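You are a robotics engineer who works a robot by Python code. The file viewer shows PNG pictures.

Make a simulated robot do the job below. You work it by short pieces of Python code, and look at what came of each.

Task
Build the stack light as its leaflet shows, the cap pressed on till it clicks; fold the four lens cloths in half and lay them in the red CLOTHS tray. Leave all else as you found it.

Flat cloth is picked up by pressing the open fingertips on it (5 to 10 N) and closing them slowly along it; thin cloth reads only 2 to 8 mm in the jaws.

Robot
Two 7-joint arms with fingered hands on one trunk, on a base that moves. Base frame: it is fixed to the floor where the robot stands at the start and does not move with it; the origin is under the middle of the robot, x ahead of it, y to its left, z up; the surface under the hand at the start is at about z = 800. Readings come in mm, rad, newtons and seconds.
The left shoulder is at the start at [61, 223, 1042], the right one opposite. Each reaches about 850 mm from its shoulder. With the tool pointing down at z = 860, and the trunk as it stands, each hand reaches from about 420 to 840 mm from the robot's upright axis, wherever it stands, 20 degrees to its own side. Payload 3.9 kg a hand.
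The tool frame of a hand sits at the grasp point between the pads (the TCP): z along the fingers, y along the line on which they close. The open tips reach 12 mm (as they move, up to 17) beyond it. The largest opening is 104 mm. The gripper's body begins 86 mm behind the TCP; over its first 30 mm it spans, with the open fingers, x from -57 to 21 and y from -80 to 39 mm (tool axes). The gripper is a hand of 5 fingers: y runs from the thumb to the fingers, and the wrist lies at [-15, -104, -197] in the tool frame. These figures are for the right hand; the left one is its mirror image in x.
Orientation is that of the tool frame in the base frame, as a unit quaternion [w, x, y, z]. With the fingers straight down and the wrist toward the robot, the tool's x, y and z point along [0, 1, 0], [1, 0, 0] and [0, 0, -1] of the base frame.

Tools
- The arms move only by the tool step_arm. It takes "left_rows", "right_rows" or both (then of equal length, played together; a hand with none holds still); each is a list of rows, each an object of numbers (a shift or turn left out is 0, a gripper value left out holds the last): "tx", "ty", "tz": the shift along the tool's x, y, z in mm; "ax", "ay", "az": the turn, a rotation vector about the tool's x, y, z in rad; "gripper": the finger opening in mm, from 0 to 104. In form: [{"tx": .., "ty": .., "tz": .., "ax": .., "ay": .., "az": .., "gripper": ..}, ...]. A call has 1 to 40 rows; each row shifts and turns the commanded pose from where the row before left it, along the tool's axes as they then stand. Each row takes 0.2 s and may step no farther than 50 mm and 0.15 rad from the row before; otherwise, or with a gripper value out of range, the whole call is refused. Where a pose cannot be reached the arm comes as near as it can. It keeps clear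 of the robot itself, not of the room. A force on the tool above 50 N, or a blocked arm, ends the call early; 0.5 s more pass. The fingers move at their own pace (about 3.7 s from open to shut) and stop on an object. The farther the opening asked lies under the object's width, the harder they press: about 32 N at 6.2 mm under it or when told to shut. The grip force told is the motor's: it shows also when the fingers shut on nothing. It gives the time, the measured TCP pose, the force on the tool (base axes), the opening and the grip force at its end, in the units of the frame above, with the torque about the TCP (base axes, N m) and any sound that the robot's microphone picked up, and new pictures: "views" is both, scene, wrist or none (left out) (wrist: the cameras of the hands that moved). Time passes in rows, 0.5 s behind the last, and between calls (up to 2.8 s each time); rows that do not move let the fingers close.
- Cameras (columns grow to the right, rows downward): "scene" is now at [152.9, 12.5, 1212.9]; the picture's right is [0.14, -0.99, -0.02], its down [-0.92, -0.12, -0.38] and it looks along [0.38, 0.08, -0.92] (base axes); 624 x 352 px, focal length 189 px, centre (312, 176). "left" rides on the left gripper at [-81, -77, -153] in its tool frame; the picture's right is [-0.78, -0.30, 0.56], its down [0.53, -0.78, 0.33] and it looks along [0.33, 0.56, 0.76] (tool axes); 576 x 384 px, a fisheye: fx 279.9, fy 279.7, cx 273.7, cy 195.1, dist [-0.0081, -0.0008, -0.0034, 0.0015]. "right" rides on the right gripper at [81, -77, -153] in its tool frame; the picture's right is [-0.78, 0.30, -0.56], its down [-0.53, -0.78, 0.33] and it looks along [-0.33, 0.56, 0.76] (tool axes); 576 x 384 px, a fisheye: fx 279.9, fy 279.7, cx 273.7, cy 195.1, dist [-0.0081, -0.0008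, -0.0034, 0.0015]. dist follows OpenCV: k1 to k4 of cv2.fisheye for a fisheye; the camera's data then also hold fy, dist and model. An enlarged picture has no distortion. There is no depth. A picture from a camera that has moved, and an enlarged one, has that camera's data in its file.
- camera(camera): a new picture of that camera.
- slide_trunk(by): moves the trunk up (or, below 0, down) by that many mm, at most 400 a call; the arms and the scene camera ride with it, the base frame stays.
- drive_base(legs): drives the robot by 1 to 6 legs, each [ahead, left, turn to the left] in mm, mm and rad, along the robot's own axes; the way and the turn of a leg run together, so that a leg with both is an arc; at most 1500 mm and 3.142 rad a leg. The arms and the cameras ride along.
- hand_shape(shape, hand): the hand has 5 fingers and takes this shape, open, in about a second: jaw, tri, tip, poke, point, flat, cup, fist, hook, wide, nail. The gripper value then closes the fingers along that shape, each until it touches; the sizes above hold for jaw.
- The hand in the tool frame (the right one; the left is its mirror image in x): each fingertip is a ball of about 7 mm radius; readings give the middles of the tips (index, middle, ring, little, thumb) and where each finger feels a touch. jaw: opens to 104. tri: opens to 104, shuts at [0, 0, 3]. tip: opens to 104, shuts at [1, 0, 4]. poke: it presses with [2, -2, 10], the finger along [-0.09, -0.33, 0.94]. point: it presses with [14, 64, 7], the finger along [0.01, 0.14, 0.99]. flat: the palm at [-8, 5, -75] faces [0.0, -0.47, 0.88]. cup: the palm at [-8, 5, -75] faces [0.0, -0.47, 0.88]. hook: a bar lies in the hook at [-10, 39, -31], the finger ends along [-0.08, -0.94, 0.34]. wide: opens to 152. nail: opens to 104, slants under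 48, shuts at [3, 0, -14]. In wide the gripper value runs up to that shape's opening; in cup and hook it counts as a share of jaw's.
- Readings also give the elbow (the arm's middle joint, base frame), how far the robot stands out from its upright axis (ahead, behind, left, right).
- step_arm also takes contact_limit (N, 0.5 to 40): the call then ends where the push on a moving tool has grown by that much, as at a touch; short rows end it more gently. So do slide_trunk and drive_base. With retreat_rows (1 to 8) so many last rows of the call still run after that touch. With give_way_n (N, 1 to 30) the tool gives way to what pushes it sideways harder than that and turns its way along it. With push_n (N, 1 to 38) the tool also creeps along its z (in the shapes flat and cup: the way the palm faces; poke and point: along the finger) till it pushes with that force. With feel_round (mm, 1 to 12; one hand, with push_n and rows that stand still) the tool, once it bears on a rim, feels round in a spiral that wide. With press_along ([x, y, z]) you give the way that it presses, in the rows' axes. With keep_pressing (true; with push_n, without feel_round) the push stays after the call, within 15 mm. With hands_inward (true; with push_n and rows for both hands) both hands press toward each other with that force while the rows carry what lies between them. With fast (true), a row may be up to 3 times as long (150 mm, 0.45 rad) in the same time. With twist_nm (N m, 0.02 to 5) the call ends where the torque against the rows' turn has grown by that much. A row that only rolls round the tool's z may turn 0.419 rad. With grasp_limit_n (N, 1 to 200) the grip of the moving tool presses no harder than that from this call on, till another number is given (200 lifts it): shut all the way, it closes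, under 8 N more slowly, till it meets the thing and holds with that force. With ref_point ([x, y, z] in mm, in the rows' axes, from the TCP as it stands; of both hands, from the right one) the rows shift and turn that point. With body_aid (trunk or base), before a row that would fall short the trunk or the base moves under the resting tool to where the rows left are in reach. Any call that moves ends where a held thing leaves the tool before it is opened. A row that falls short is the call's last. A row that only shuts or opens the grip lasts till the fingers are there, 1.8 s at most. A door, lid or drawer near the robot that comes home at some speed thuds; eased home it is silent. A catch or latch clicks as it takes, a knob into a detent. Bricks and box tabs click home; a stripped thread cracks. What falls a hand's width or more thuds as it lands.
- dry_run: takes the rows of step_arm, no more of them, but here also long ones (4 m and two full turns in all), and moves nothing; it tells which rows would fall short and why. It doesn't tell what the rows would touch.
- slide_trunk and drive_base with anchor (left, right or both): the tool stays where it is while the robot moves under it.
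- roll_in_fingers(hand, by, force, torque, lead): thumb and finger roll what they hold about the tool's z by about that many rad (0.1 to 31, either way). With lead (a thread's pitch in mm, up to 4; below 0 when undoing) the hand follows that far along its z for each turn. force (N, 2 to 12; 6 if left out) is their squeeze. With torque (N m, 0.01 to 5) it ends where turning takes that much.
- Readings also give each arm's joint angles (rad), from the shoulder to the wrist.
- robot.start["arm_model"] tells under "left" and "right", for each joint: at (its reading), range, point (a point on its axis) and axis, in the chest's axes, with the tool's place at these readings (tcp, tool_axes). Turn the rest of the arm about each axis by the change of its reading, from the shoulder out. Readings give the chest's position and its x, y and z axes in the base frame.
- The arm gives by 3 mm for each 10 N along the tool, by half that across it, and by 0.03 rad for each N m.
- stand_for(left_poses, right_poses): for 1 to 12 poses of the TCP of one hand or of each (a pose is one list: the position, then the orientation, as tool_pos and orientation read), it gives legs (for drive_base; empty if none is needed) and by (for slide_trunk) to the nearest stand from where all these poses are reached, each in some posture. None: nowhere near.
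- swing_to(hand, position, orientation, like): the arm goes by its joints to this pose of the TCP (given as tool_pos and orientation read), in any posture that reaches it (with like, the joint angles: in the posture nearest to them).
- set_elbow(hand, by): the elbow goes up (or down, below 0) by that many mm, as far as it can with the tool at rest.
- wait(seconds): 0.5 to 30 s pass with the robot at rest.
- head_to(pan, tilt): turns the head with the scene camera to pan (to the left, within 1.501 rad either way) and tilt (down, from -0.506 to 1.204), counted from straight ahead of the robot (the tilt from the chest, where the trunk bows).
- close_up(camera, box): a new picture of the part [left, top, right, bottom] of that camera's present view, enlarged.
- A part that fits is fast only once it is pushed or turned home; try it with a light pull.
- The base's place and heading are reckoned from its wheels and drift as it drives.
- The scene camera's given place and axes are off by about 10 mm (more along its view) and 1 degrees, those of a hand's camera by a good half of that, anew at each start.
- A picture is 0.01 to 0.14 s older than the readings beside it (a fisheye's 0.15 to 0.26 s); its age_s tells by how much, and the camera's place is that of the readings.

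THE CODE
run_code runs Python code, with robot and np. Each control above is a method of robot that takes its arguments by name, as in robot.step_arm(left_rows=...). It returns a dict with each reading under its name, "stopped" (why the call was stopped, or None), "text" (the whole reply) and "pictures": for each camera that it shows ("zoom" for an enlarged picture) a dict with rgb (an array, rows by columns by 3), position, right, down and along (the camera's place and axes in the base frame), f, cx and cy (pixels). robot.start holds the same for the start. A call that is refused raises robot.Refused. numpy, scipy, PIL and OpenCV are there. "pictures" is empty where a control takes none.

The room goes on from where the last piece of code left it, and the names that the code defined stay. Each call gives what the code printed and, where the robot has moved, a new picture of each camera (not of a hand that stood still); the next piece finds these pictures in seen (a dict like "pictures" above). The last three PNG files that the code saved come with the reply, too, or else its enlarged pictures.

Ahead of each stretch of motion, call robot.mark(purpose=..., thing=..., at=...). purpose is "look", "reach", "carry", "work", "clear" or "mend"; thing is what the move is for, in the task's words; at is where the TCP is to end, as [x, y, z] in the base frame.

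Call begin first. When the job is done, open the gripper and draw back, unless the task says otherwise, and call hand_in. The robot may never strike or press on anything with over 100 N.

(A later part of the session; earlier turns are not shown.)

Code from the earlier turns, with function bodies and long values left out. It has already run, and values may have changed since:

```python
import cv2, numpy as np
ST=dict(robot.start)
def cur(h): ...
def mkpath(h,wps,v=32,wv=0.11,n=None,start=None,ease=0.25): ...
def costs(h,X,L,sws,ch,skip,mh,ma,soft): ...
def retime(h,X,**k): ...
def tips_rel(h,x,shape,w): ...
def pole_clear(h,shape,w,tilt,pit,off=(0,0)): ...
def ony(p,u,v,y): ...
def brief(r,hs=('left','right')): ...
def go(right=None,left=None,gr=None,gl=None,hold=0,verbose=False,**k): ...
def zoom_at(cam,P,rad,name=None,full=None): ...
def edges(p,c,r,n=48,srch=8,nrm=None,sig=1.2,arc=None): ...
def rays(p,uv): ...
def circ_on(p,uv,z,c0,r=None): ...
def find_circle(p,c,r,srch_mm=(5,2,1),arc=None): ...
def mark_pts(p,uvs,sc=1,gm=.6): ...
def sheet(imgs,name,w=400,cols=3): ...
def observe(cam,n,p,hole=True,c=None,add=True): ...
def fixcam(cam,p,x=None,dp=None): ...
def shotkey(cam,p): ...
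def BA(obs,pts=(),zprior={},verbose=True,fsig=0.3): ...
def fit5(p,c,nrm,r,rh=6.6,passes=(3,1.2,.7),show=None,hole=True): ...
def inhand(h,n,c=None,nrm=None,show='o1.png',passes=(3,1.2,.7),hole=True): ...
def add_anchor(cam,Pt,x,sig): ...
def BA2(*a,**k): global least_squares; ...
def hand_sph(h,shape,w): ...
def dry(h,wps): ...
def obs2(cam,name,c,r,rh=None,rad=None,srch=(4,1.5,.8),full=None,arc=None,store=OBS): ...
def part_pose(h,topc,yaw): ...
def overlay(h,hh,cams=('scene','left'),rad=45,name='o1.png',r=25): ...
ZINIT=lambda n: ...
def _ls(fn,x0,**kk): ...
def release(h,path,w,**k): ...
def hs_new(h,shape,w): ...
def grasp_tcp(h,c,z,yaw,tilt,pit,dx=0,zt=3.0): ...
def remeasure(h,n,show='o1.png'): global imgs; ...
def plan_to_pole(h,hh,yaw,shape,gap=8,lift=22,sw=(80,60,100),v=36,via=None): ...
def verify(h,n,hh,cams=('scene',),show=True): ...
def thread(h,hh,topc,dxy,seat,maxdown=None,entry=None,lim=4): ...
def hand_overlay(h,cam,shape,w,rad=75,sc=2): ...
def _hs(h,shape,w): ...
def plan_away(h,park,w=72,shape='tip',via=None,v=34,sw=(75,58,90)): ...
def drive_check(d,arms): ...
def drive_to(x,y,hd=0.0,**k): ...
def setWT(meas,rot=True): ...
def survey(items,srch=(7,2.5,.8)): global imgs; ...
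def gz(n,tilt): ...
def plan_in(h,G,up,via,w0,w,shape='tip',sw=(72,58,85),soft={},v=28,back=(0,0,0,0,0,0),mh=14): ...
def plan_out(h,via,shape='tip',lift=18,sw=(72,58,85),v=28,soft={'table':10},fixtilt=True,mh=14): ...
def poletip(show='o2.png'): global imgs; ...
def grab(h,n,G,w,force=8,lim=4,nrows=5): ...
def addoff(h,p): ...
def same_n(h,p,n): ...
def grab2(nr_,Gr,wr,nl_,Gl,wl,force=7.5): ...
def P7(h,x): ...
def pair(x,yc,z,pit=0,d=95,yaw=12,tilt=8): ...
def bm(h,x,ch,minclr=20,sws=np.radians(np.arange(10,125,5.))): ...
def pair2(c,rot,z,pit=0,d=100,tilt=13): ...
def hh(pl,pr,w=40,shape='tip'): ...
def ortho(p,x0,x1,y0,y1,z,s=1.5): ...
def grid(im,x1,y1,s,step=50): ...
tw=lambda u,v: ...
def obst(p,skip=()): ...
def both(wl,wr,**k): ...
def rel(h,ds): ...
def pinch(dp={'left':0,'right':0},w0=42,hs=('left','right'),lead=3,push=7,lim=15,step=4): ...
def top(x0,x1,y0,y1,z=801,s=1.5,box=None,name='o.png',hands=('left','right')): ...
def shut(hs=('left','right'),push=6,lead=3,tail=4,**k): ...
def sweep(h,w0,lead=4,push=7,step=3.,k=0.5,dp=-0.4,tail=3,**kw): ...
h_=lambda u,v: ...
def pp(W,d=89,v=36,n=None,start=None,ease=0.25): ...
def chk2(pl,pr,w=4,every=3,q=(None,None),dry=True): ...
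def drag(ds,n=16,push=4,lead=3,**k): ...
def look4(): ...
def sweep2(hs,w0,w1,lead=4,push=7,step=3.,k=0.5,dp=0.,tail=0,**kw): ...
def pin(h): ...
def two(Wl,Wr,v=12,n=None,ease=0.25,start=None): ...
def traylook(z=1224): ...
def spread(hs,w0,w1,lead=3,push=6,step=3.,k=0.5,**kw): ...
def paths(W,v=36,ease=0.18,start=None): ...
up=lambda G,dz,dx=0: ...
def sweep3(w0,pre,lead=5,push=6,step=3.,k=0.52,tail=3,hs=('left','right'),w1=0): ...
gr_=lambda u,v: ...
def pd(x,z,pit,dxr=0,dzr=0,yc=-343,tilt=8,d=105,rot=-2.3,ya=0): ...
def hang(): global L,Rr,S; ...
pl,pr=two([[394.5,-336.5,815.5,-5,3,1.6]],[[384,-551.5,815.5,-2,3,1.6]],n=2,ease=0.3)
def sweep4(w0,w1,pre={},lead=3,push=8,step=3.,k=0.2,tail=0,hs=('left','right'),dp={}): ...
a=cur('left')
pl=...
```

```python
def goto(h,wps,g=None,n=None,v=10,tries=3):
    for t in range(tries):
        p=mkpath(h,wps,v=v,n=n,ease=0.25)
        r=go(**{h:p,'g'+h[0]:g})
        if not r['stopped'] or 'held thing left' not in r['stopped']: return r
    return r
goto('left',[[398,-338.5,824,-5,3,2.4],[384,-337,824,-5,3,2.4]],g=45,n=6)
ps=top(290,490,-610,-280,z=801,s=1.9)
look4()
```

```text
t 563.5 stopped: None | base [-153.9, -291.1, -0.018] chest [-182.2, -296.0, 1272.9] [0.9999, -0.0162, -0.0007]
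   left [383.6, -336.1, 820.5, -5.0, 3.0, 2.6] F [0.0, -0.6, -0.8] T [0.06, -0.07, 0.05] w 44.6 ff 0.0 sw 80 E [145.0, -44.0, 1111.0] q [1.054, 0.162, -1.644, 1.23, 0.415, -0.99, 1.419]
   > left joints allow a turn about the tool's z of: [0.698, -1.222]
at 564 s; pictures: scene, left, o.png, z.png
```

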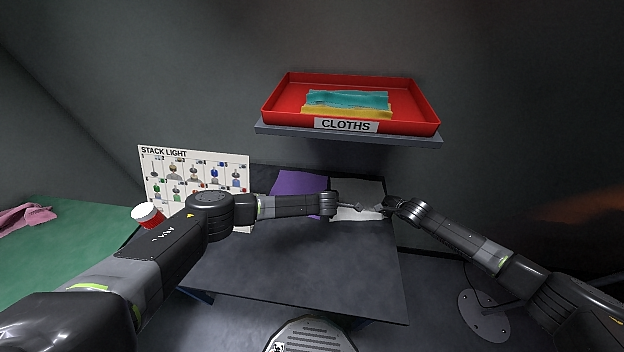

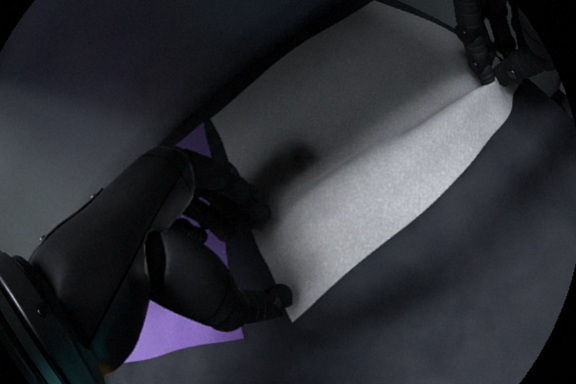

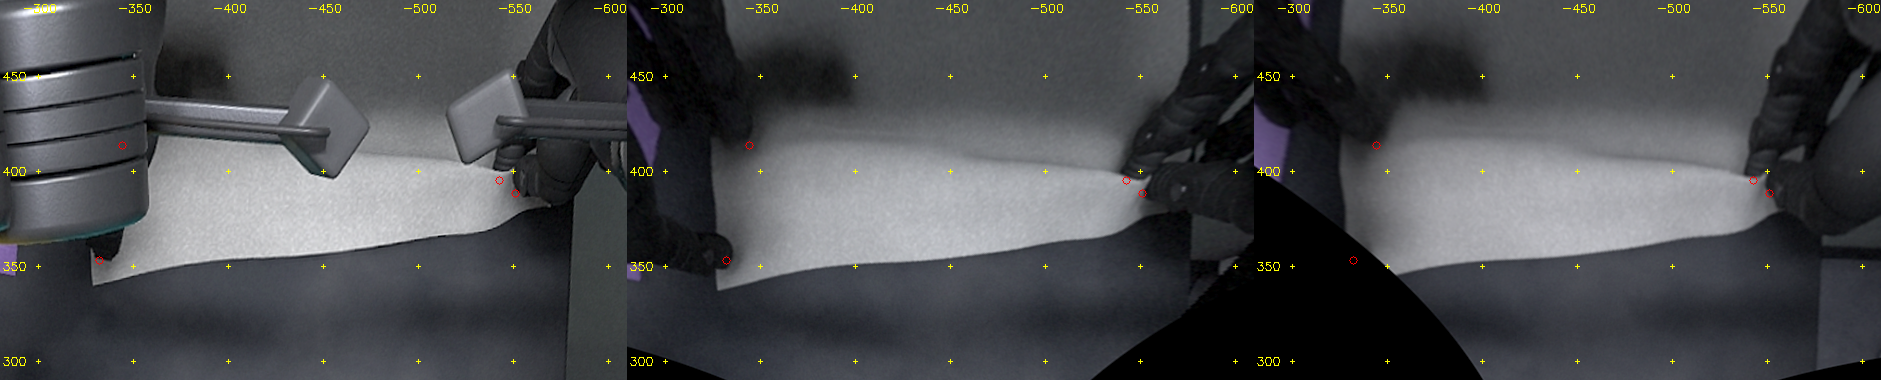

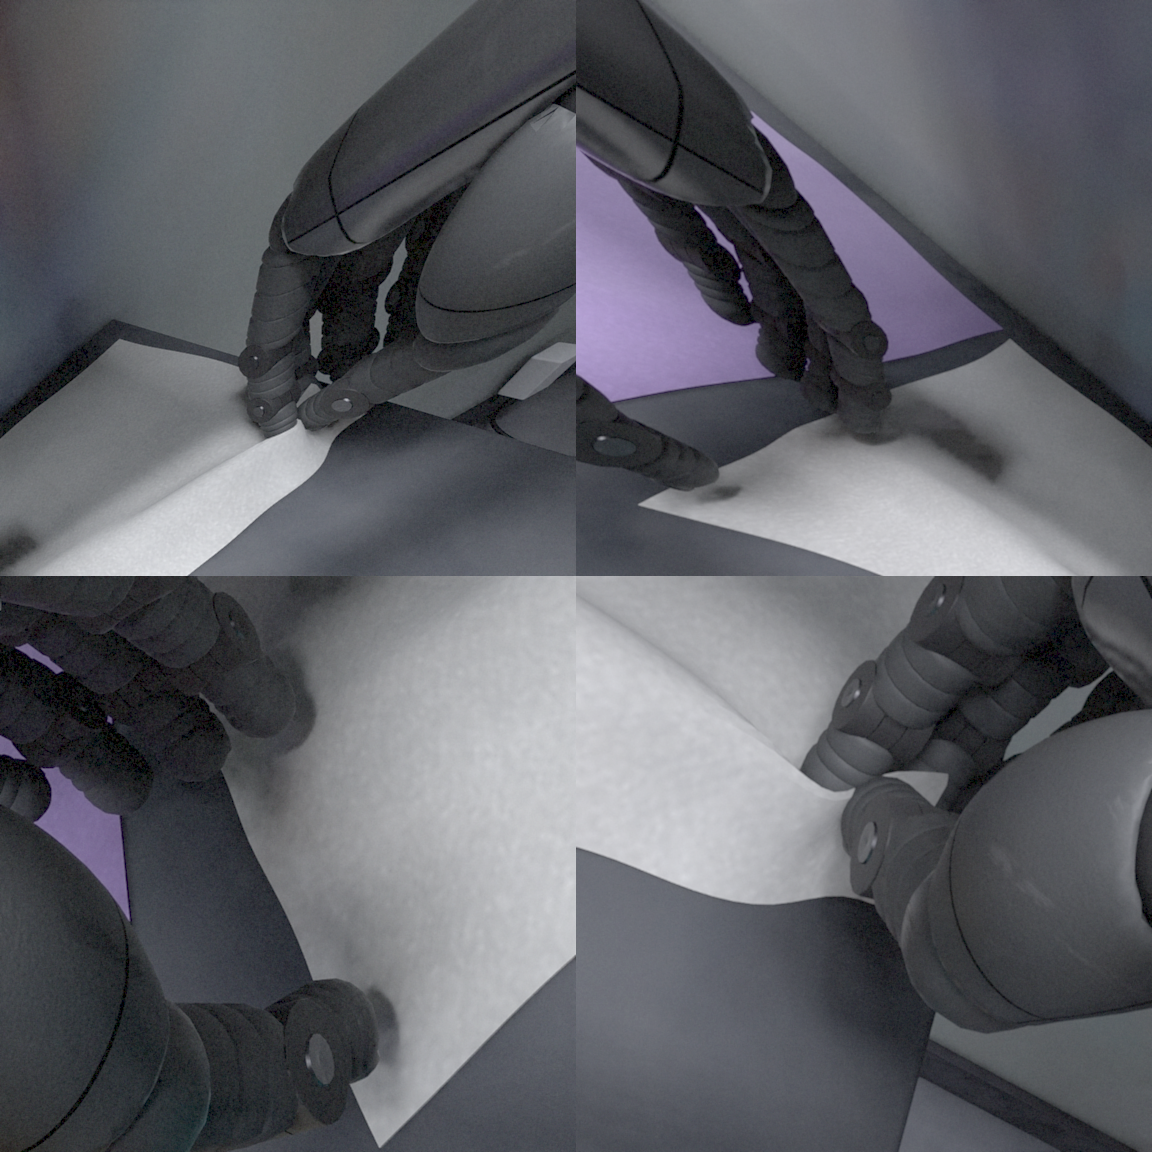

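```python
goto('left',[[380,-344,816,-5,3,2.2]],g=51,n=3)
r=sweep4(51,24,lead=4,push=8,k=-0.25,hs=('left',))
print(ST['left_fingertips'])
ps=top(290,490,-610,-280,z=801,s=1.9)
look4()
```

```text
t 564.5 stopped: None | base [-153.9, -291.1, -0.018] chest [-182.1, -296.2, 1272.9] [0.9999, -0.0162, -0.0007]
   left [379.5, -344.9, 815.5, -5.0, 3.0, 2.1] F [0.3, -0.5, -0.9] T [0.05, -0.01, 0.04] w 48.5 ff 0.0 sw 79 E [143.0, -53.0, 1108.0] q [1.044, 0.136, -1.644, 1.206, 0.417, -0.991, 1.417]
   > left joints allow a turn about the tool's z of: [0.698, -1.047]
t 566.8 stopped: stopped in row 7 (left hand): the held thing left the tool; the commanded pose is now the measured one | base [-153.8, -291.1, -0.018] chest [-180.7, -297.1, 1272.8] [0.9999, -0.0164, -0.0018]
   left [384.3, -345.9, 812.9, -5.0, 3.0, 2.2] F [3.3, -0.7, 4.4] T [0.03, 0.01, 0.02] w 39.6 ff 0.1 sw 79 E [143.0, -55.0, 1106.0] q [1.04, 0.129, -1.637, 1.182, 0.414, -0.979, 1.408]
   > left joints allow a turn about the tool's z of: [0.698, -1.047]
   > stopped in row 7 (left hand): the held thing left the tool; the commanded pose is now the measured one
[[-6.6, 27.0, 4.0], [12.0, 30.8, 4.1], [28.0, 28.2, 0.6], [41.7, 29.9, -12.3], [0.3, -25.1, 2.4]]
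at 567 s; pictures: scene, left, o.png, z.png
```

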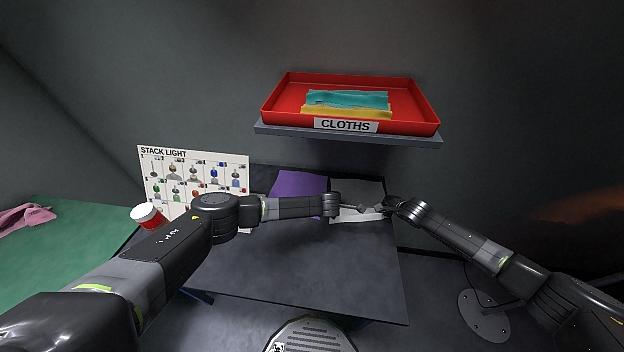

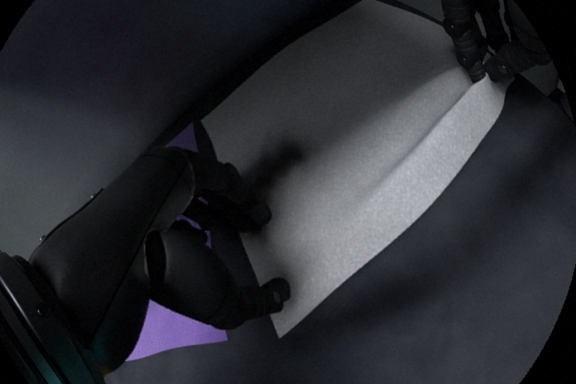

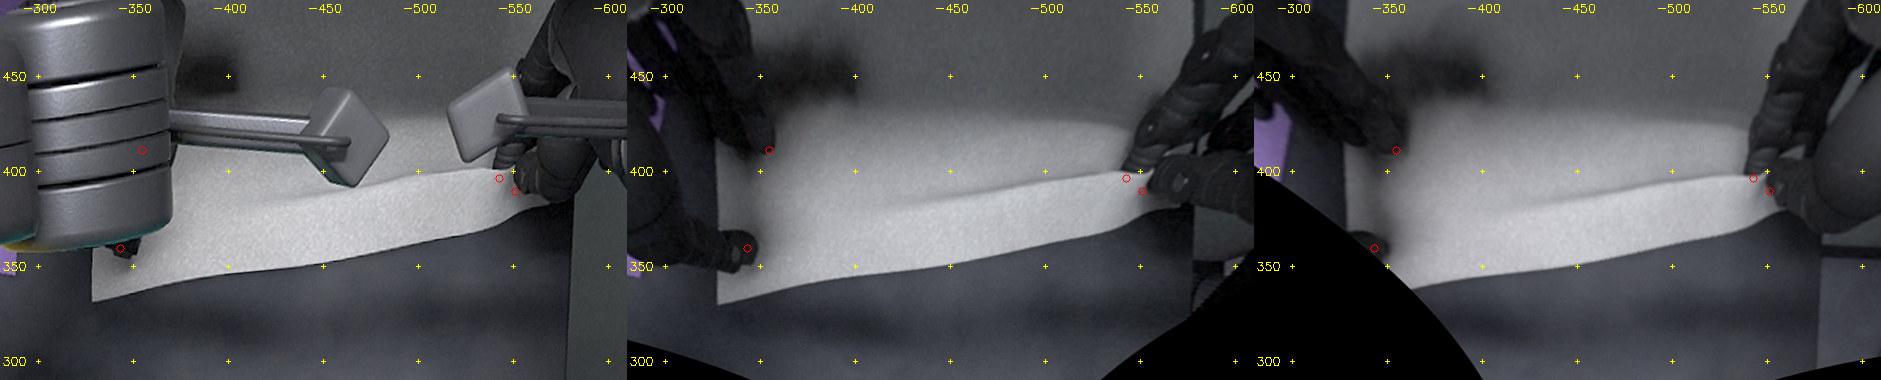

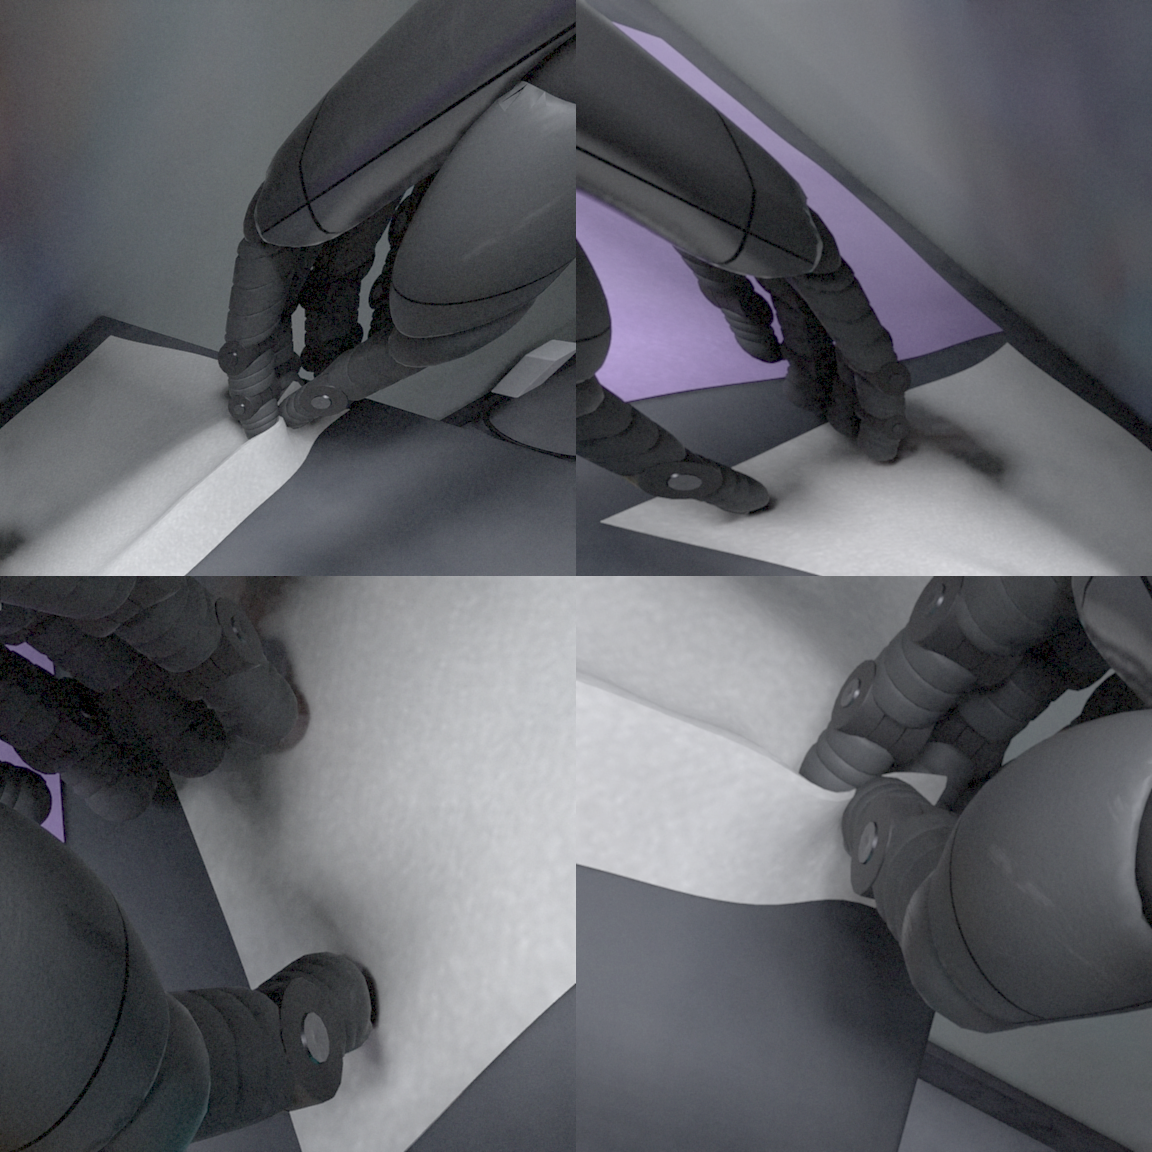

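```python
def sweepL(h,w1,push=8,k=-0.25,lead=2,tail=0,tries=4,dp=0):
    for t in range(tries):
        w0=3*np.round(ST[h+'_grip_width']/3)
        r=sweep4(w0,w1,lead=lead,push=push,k=k,hs=(h,),tail=tail,dp={h:dp})
        if not r['stopped']: break
        if ST[h+'_grip_width']<w1+4: break
    return r
r=sweepL('left',18,push=8,k=-0.3,dp=0.8)
print(ST['left_fingertips'])
ps=top(290,490,-610,-280,z=801,s=1.9)
look4()
```

```text
t 569.4 stopped: None | base [-153.8, -291.1, -0.018] chest [-181.4, -296.9, 1272.9] [0.9999, -0.0163, -0.0012]
   left [388.6, -347.6, 811.0, -5.1, 2.9, 2.8] F [1.0, -1.5, 4.5] T [0.08, -0.09, 0.02] w 12.2 ff 12.7 sw 79 E [142.0, -59.0, 1105.0] q [1.035, 0.117, -1.635, 1.154, 0.403, -0.96, 1.405]
   > left joints allow a turn about the tool's z of: [0.698, -1.047]
[[-7.4, 8.2, 1.8], [11.2, 10.2, 2.3], [28.2, 9.4, -0.7], [43.0, 10.4, -11.8], [-3.3, 2.4, -4.5]]
at 570 s; pictures: scene, right, left, o.png, z.png
```

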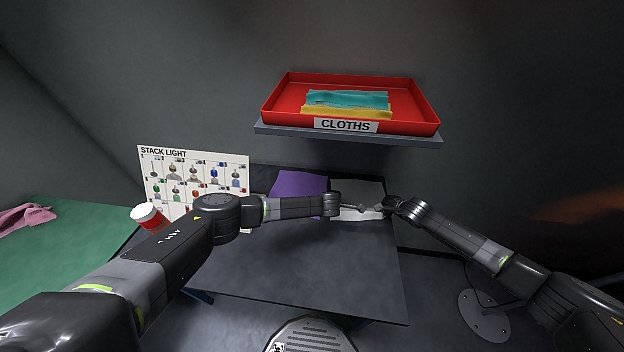

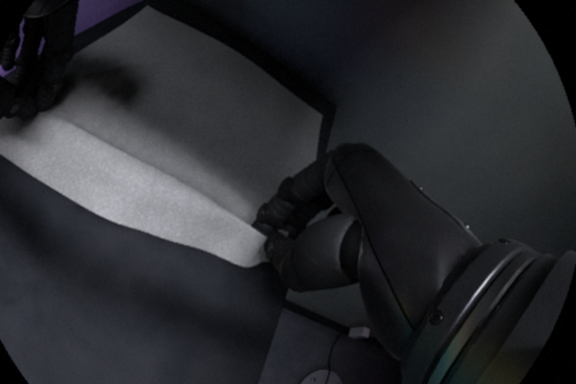

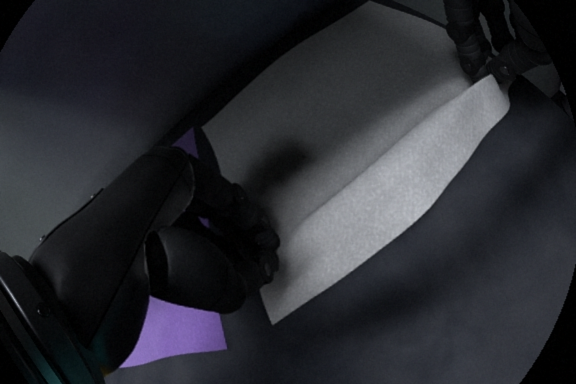

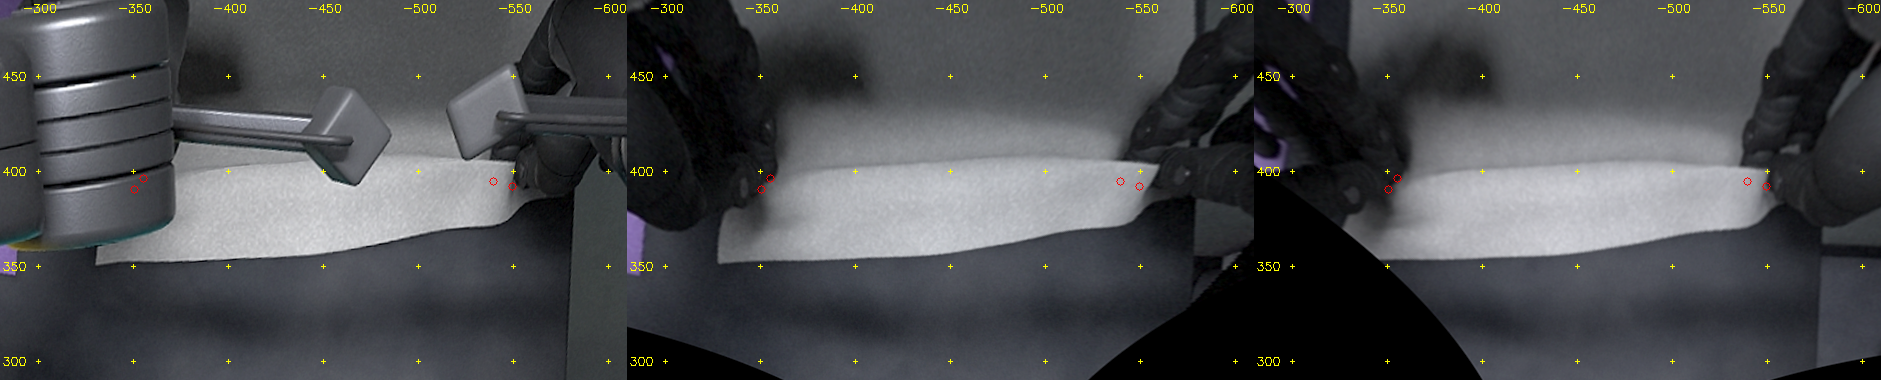

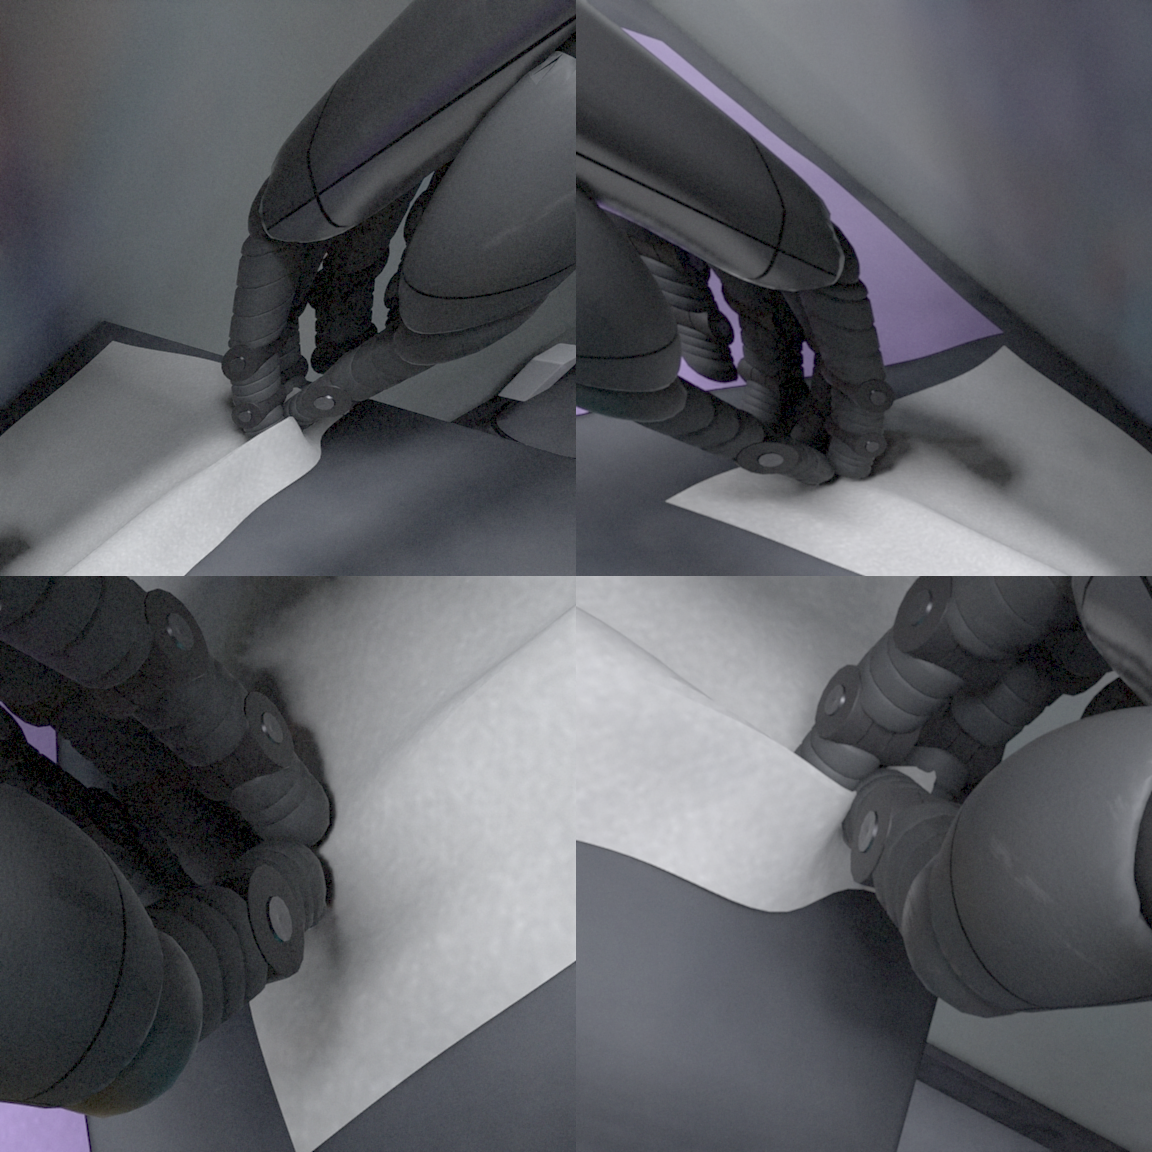

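```python
goto('left',[[388.5,-347,826,-5,3,2.2],[389,-345,836,-5,3,2]],g=None,n=4)
goto('left',[[390,-344.5,836,-5,3,1.8]],g=42,n=6)
ps=top(290,490,-610,-280,z=801,s=1.9)
look4()
```

```text
t 571.7 stopped: stopped in row 4 (left hand): the held thing left the tool; the commanded pose is now the measured one | base [-153.9, -291.0, -0.018] chest [-180.4, -296.9, 1272.9] [0.9999, -0.0162, -0.0021]
   left [388.7, -344.6, 830.8, -5.3, 2.9, 2.0] F [0.2, -0.3, -0.8] T [0.01, -0.03, 0.01] w 16.1 ff 0.0 sw 79 E [147.0, -50.0, 1114.0] q [1.065, 0.145, -1.614, 1.218, 0.443, -1.007, 1.377]
   > left joints allow a turn about the tool's z of: [0.698, -1.047]
   > stopped in row 4 (left hand): the held thing left the tool; the commanded pose is now the measured one
t 572.9 stopped: None | base [-153.9, -291.1, -0.018] chest [-180.4, -296.8, 1272.9] [0.9999, -0.0162, -0.002]
   left [389.2, -345.4, 836.2, -5.1, 3.0, 2.1] F [0.1, -0.8, -0.8] T [0.08, -0.05, 0.06] w 16.1 ff 0.0 sw 79 E [148.0, -49.0, 1115.0] q [1.068, 0.147, -1.607, 1.229, 0.447, -1.018, 1.372]
   > left joints allow a turn about the tool's z of: [0.698, -1.047]
t 574.9 stopped: None | base [-153.9, -291.1, -0.018] chest [-180.4, -296.9, 1272.9] [0.9999, -0.0162, -0.002]
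   left [389.4, -344.4, 836.4, -4.8, 2.9, 2.0] F [0.3, -0.8, -1.1] T [0.08, -0.04, 0.05] w 40.0 ff 0.1 sw 78 E [148.0, -49.0, 1115.0] q [1.068, 0.147, -1.604, 1.229, 0.449, -1.026, 1.375]
   > left joints allow a turn about the tool's z of: [0.698, -1.047]
at 575 s; pictures: scene, left, o.png, z.png
```

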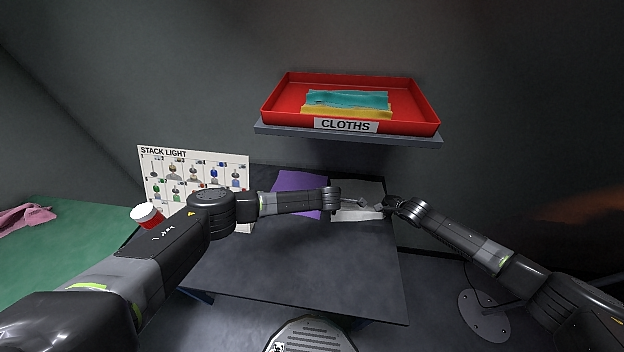

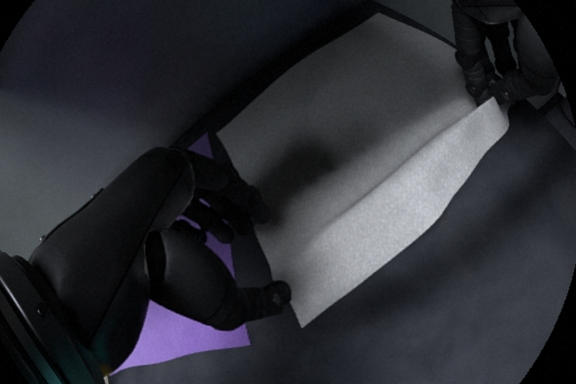

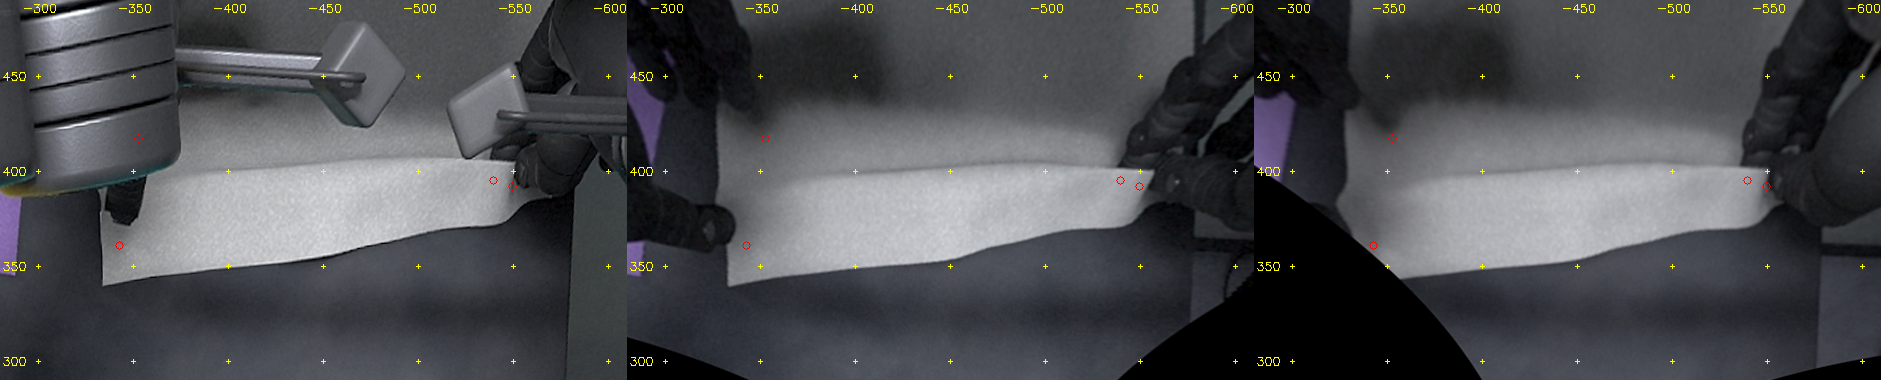

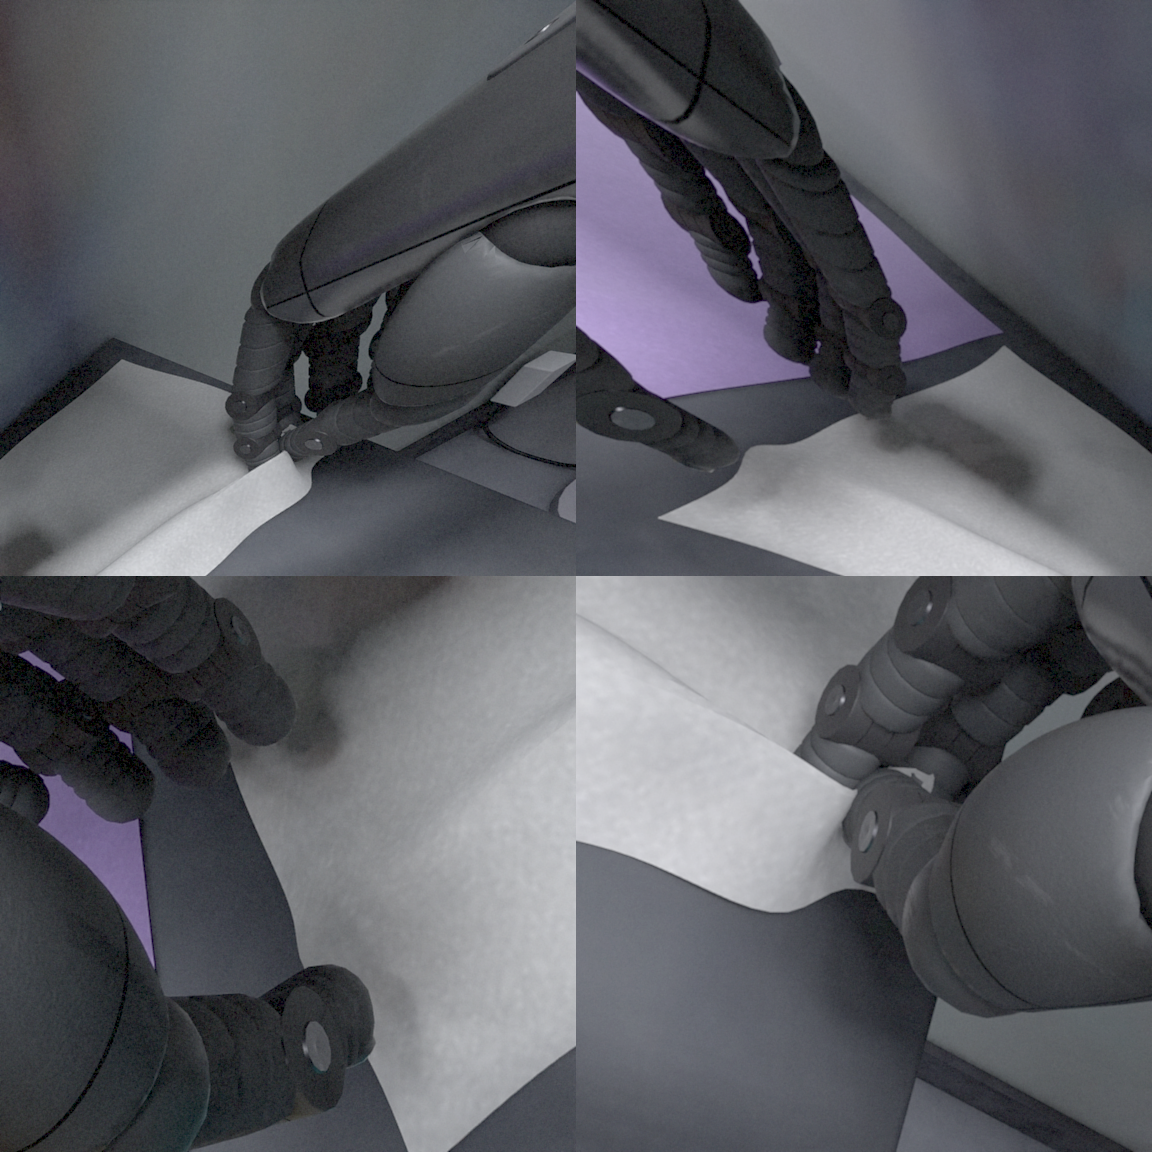

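```python
goto('left',[[378,-350.5,816,-5,3,1.6]],g=42,n=4)
r=sweepL('left',21,push=5,k=0.1,lead=3,dp=0.5)
print(ST['left_fingertips'])
ps=top(290,490,-610,-280,z=801,s=1.9)
look4()
```

```text
t 576.1 stopped: None | base [-153.9, -291.1, -0.018] chest [-180.5, -296.9, 1272.9] [0.9999, -0.0162, -0.002]
   left [377.7, -350.5, 815.4, -4.7, 2.9, 1.4] F [0.0, -0.4, -0.7] T [0.03, -0.05, 0.03] w 40.0 ff 0.1 sw 77 E [141.0, -57.0, 1103.0] q [1.028, 0.124, -1.613, 1.199, 0.414, -1.012, 1.396]
   > left joints allow a turn about the tool's z of: [0.698, -1.047]
t 578.8 stopped: stopped in row 9 (left hand): the held thing left the tool; the commanded pose is now the measured one | base [-153.9, -291.1, -0.018] chest [-180.7, -296.9, 1272.9] [0.9999, -0.0162, -0.0018]
   left [377.9, -350.7, 812.0, -5.1, 2.9, 2.2] F [0.9, -0.9, 2.9] T [0.08, -0.01, 0.06] w 20.2 ff 0.1 sw 77 E [139.0, -57.0, 1100.0] q [1.018, 0.124, -1.613, 1.196, 0.387, -1.002, 1.403]
   > left joints allow a turn about the tool's z of: [0.698, -1.047]
   > stopped in row 9 (left hand): the held thing left the tool; the commanded pose is now the measured one
[[-5.9, 17.5, 4.5], [10.9, 17.0, 4.9], [28.1, 18.3, -0.7], [43.3, 20.0, -11.4], [0.2, -15.4, 1.4]]
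at 579 s; pictures: scene, left, o.png, z.png
```

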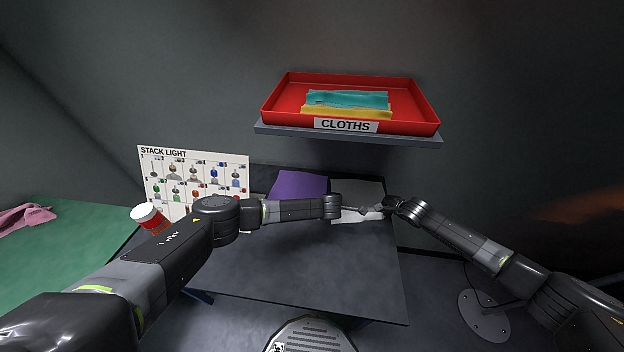

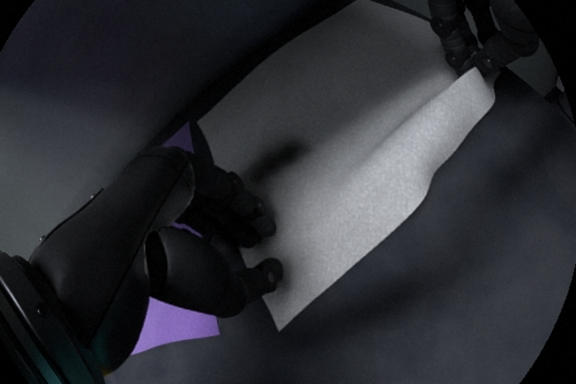

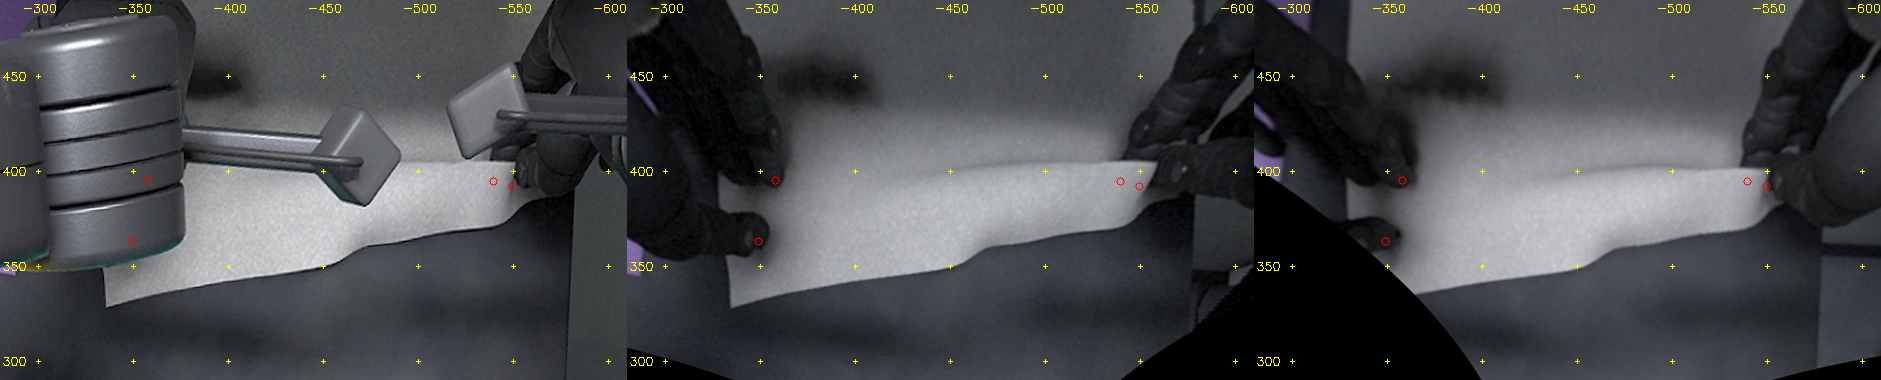

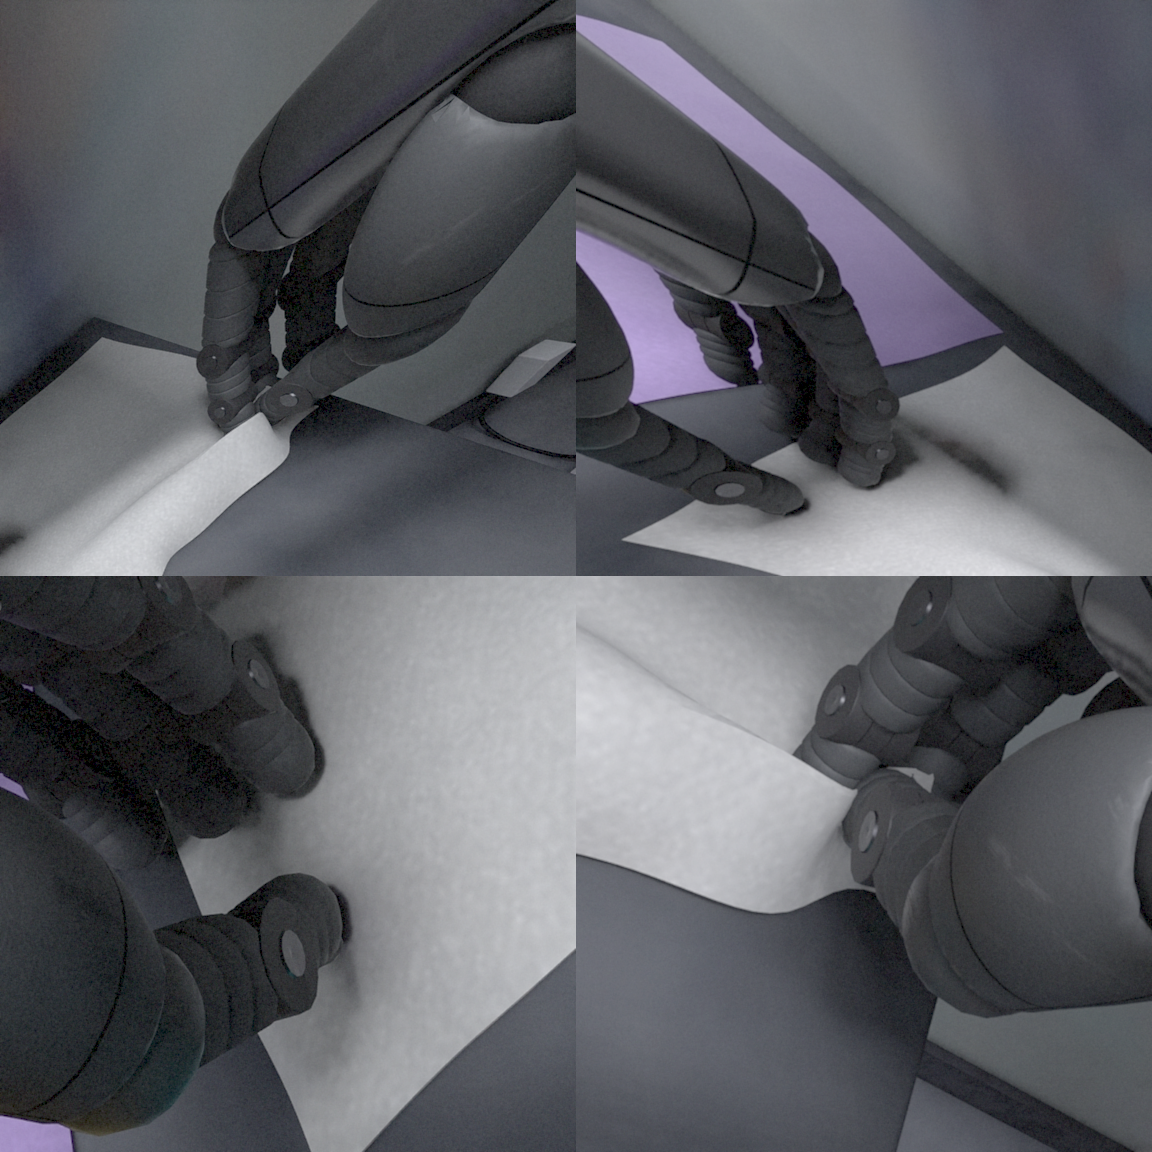

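```python
goto('left',[[380,-350,820,-5,3,2],[390,-350,821,-5,3,2],[391,-350,816,-5,3,1.9]],g=50,n=8)
print(cur('left'),ST['left_grip_width'])
r=sweepL('left',33,push=8,k=0.0,lead=3,dp=0.2)
print(ST['left_fingertips'])
ps=top(290,490,-610,-280,z=801,s=1.9)
look4()
```

```text
t 580.8 stopped: None | base [-153.9, -291.1, -0.018] chest [-180.6, -296.9, 1272.9] [0.9999, -0.0162, -0.0019]
   left [390.3, -350.2, 815.0, -5.0, 2.9, 2.2] F [0.2, -0.1, -0.9] T [-0.02, -0.04, 0.01] w 50.8 ff 0.0 sw 77 E [141.0, -62.0, 1103.0] q [1.026, 0.108, -1.597, 1.147, 0.412, -0.977, 1.367]
   > left joints allow a turn about the tool's z of: [0.698, -1.047]
[ 390.3        -350.2         815.           -4.97369779    2.90846434
    2.15493582] 50.8
t 583.9 stopped: stopped in row 9 (left hand): the held thing left the tool; the commanded pose is now the measured one | base [-153.9, -291.1, -0.018] chest [-180.7, -297.0, 1272.9] [0.9999, -0.0162, -0.0018]
   left [394.1, -351.8, 812.5, -5.1, 3.1, 2.5] F [1.7, -0.7, 4.1] T [0.02, -0.02, 0.03] w 30.6 ff 0.1 sw 77 E [140.0, -65.0, 1101.0] q [1.021, 0.098, -1.592, 1.121, 0.401, -0.958, 1.36]
   > left joints allow a turn about the tool's z of: [0.698, -0.873]
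   > stopped in row 9 (left hand): the held thing left the tool; the commanded pose is now the measured one
[[-5.6, 23.8, 4.5], [10.8, 23.0, 4.2], [28.6, 24.1, 0.9], [41.4, 25.2, -11.2], [0.1, -20.3, 0.9]]
at 584 s; pictures: scene, left, o.png, z.png
```

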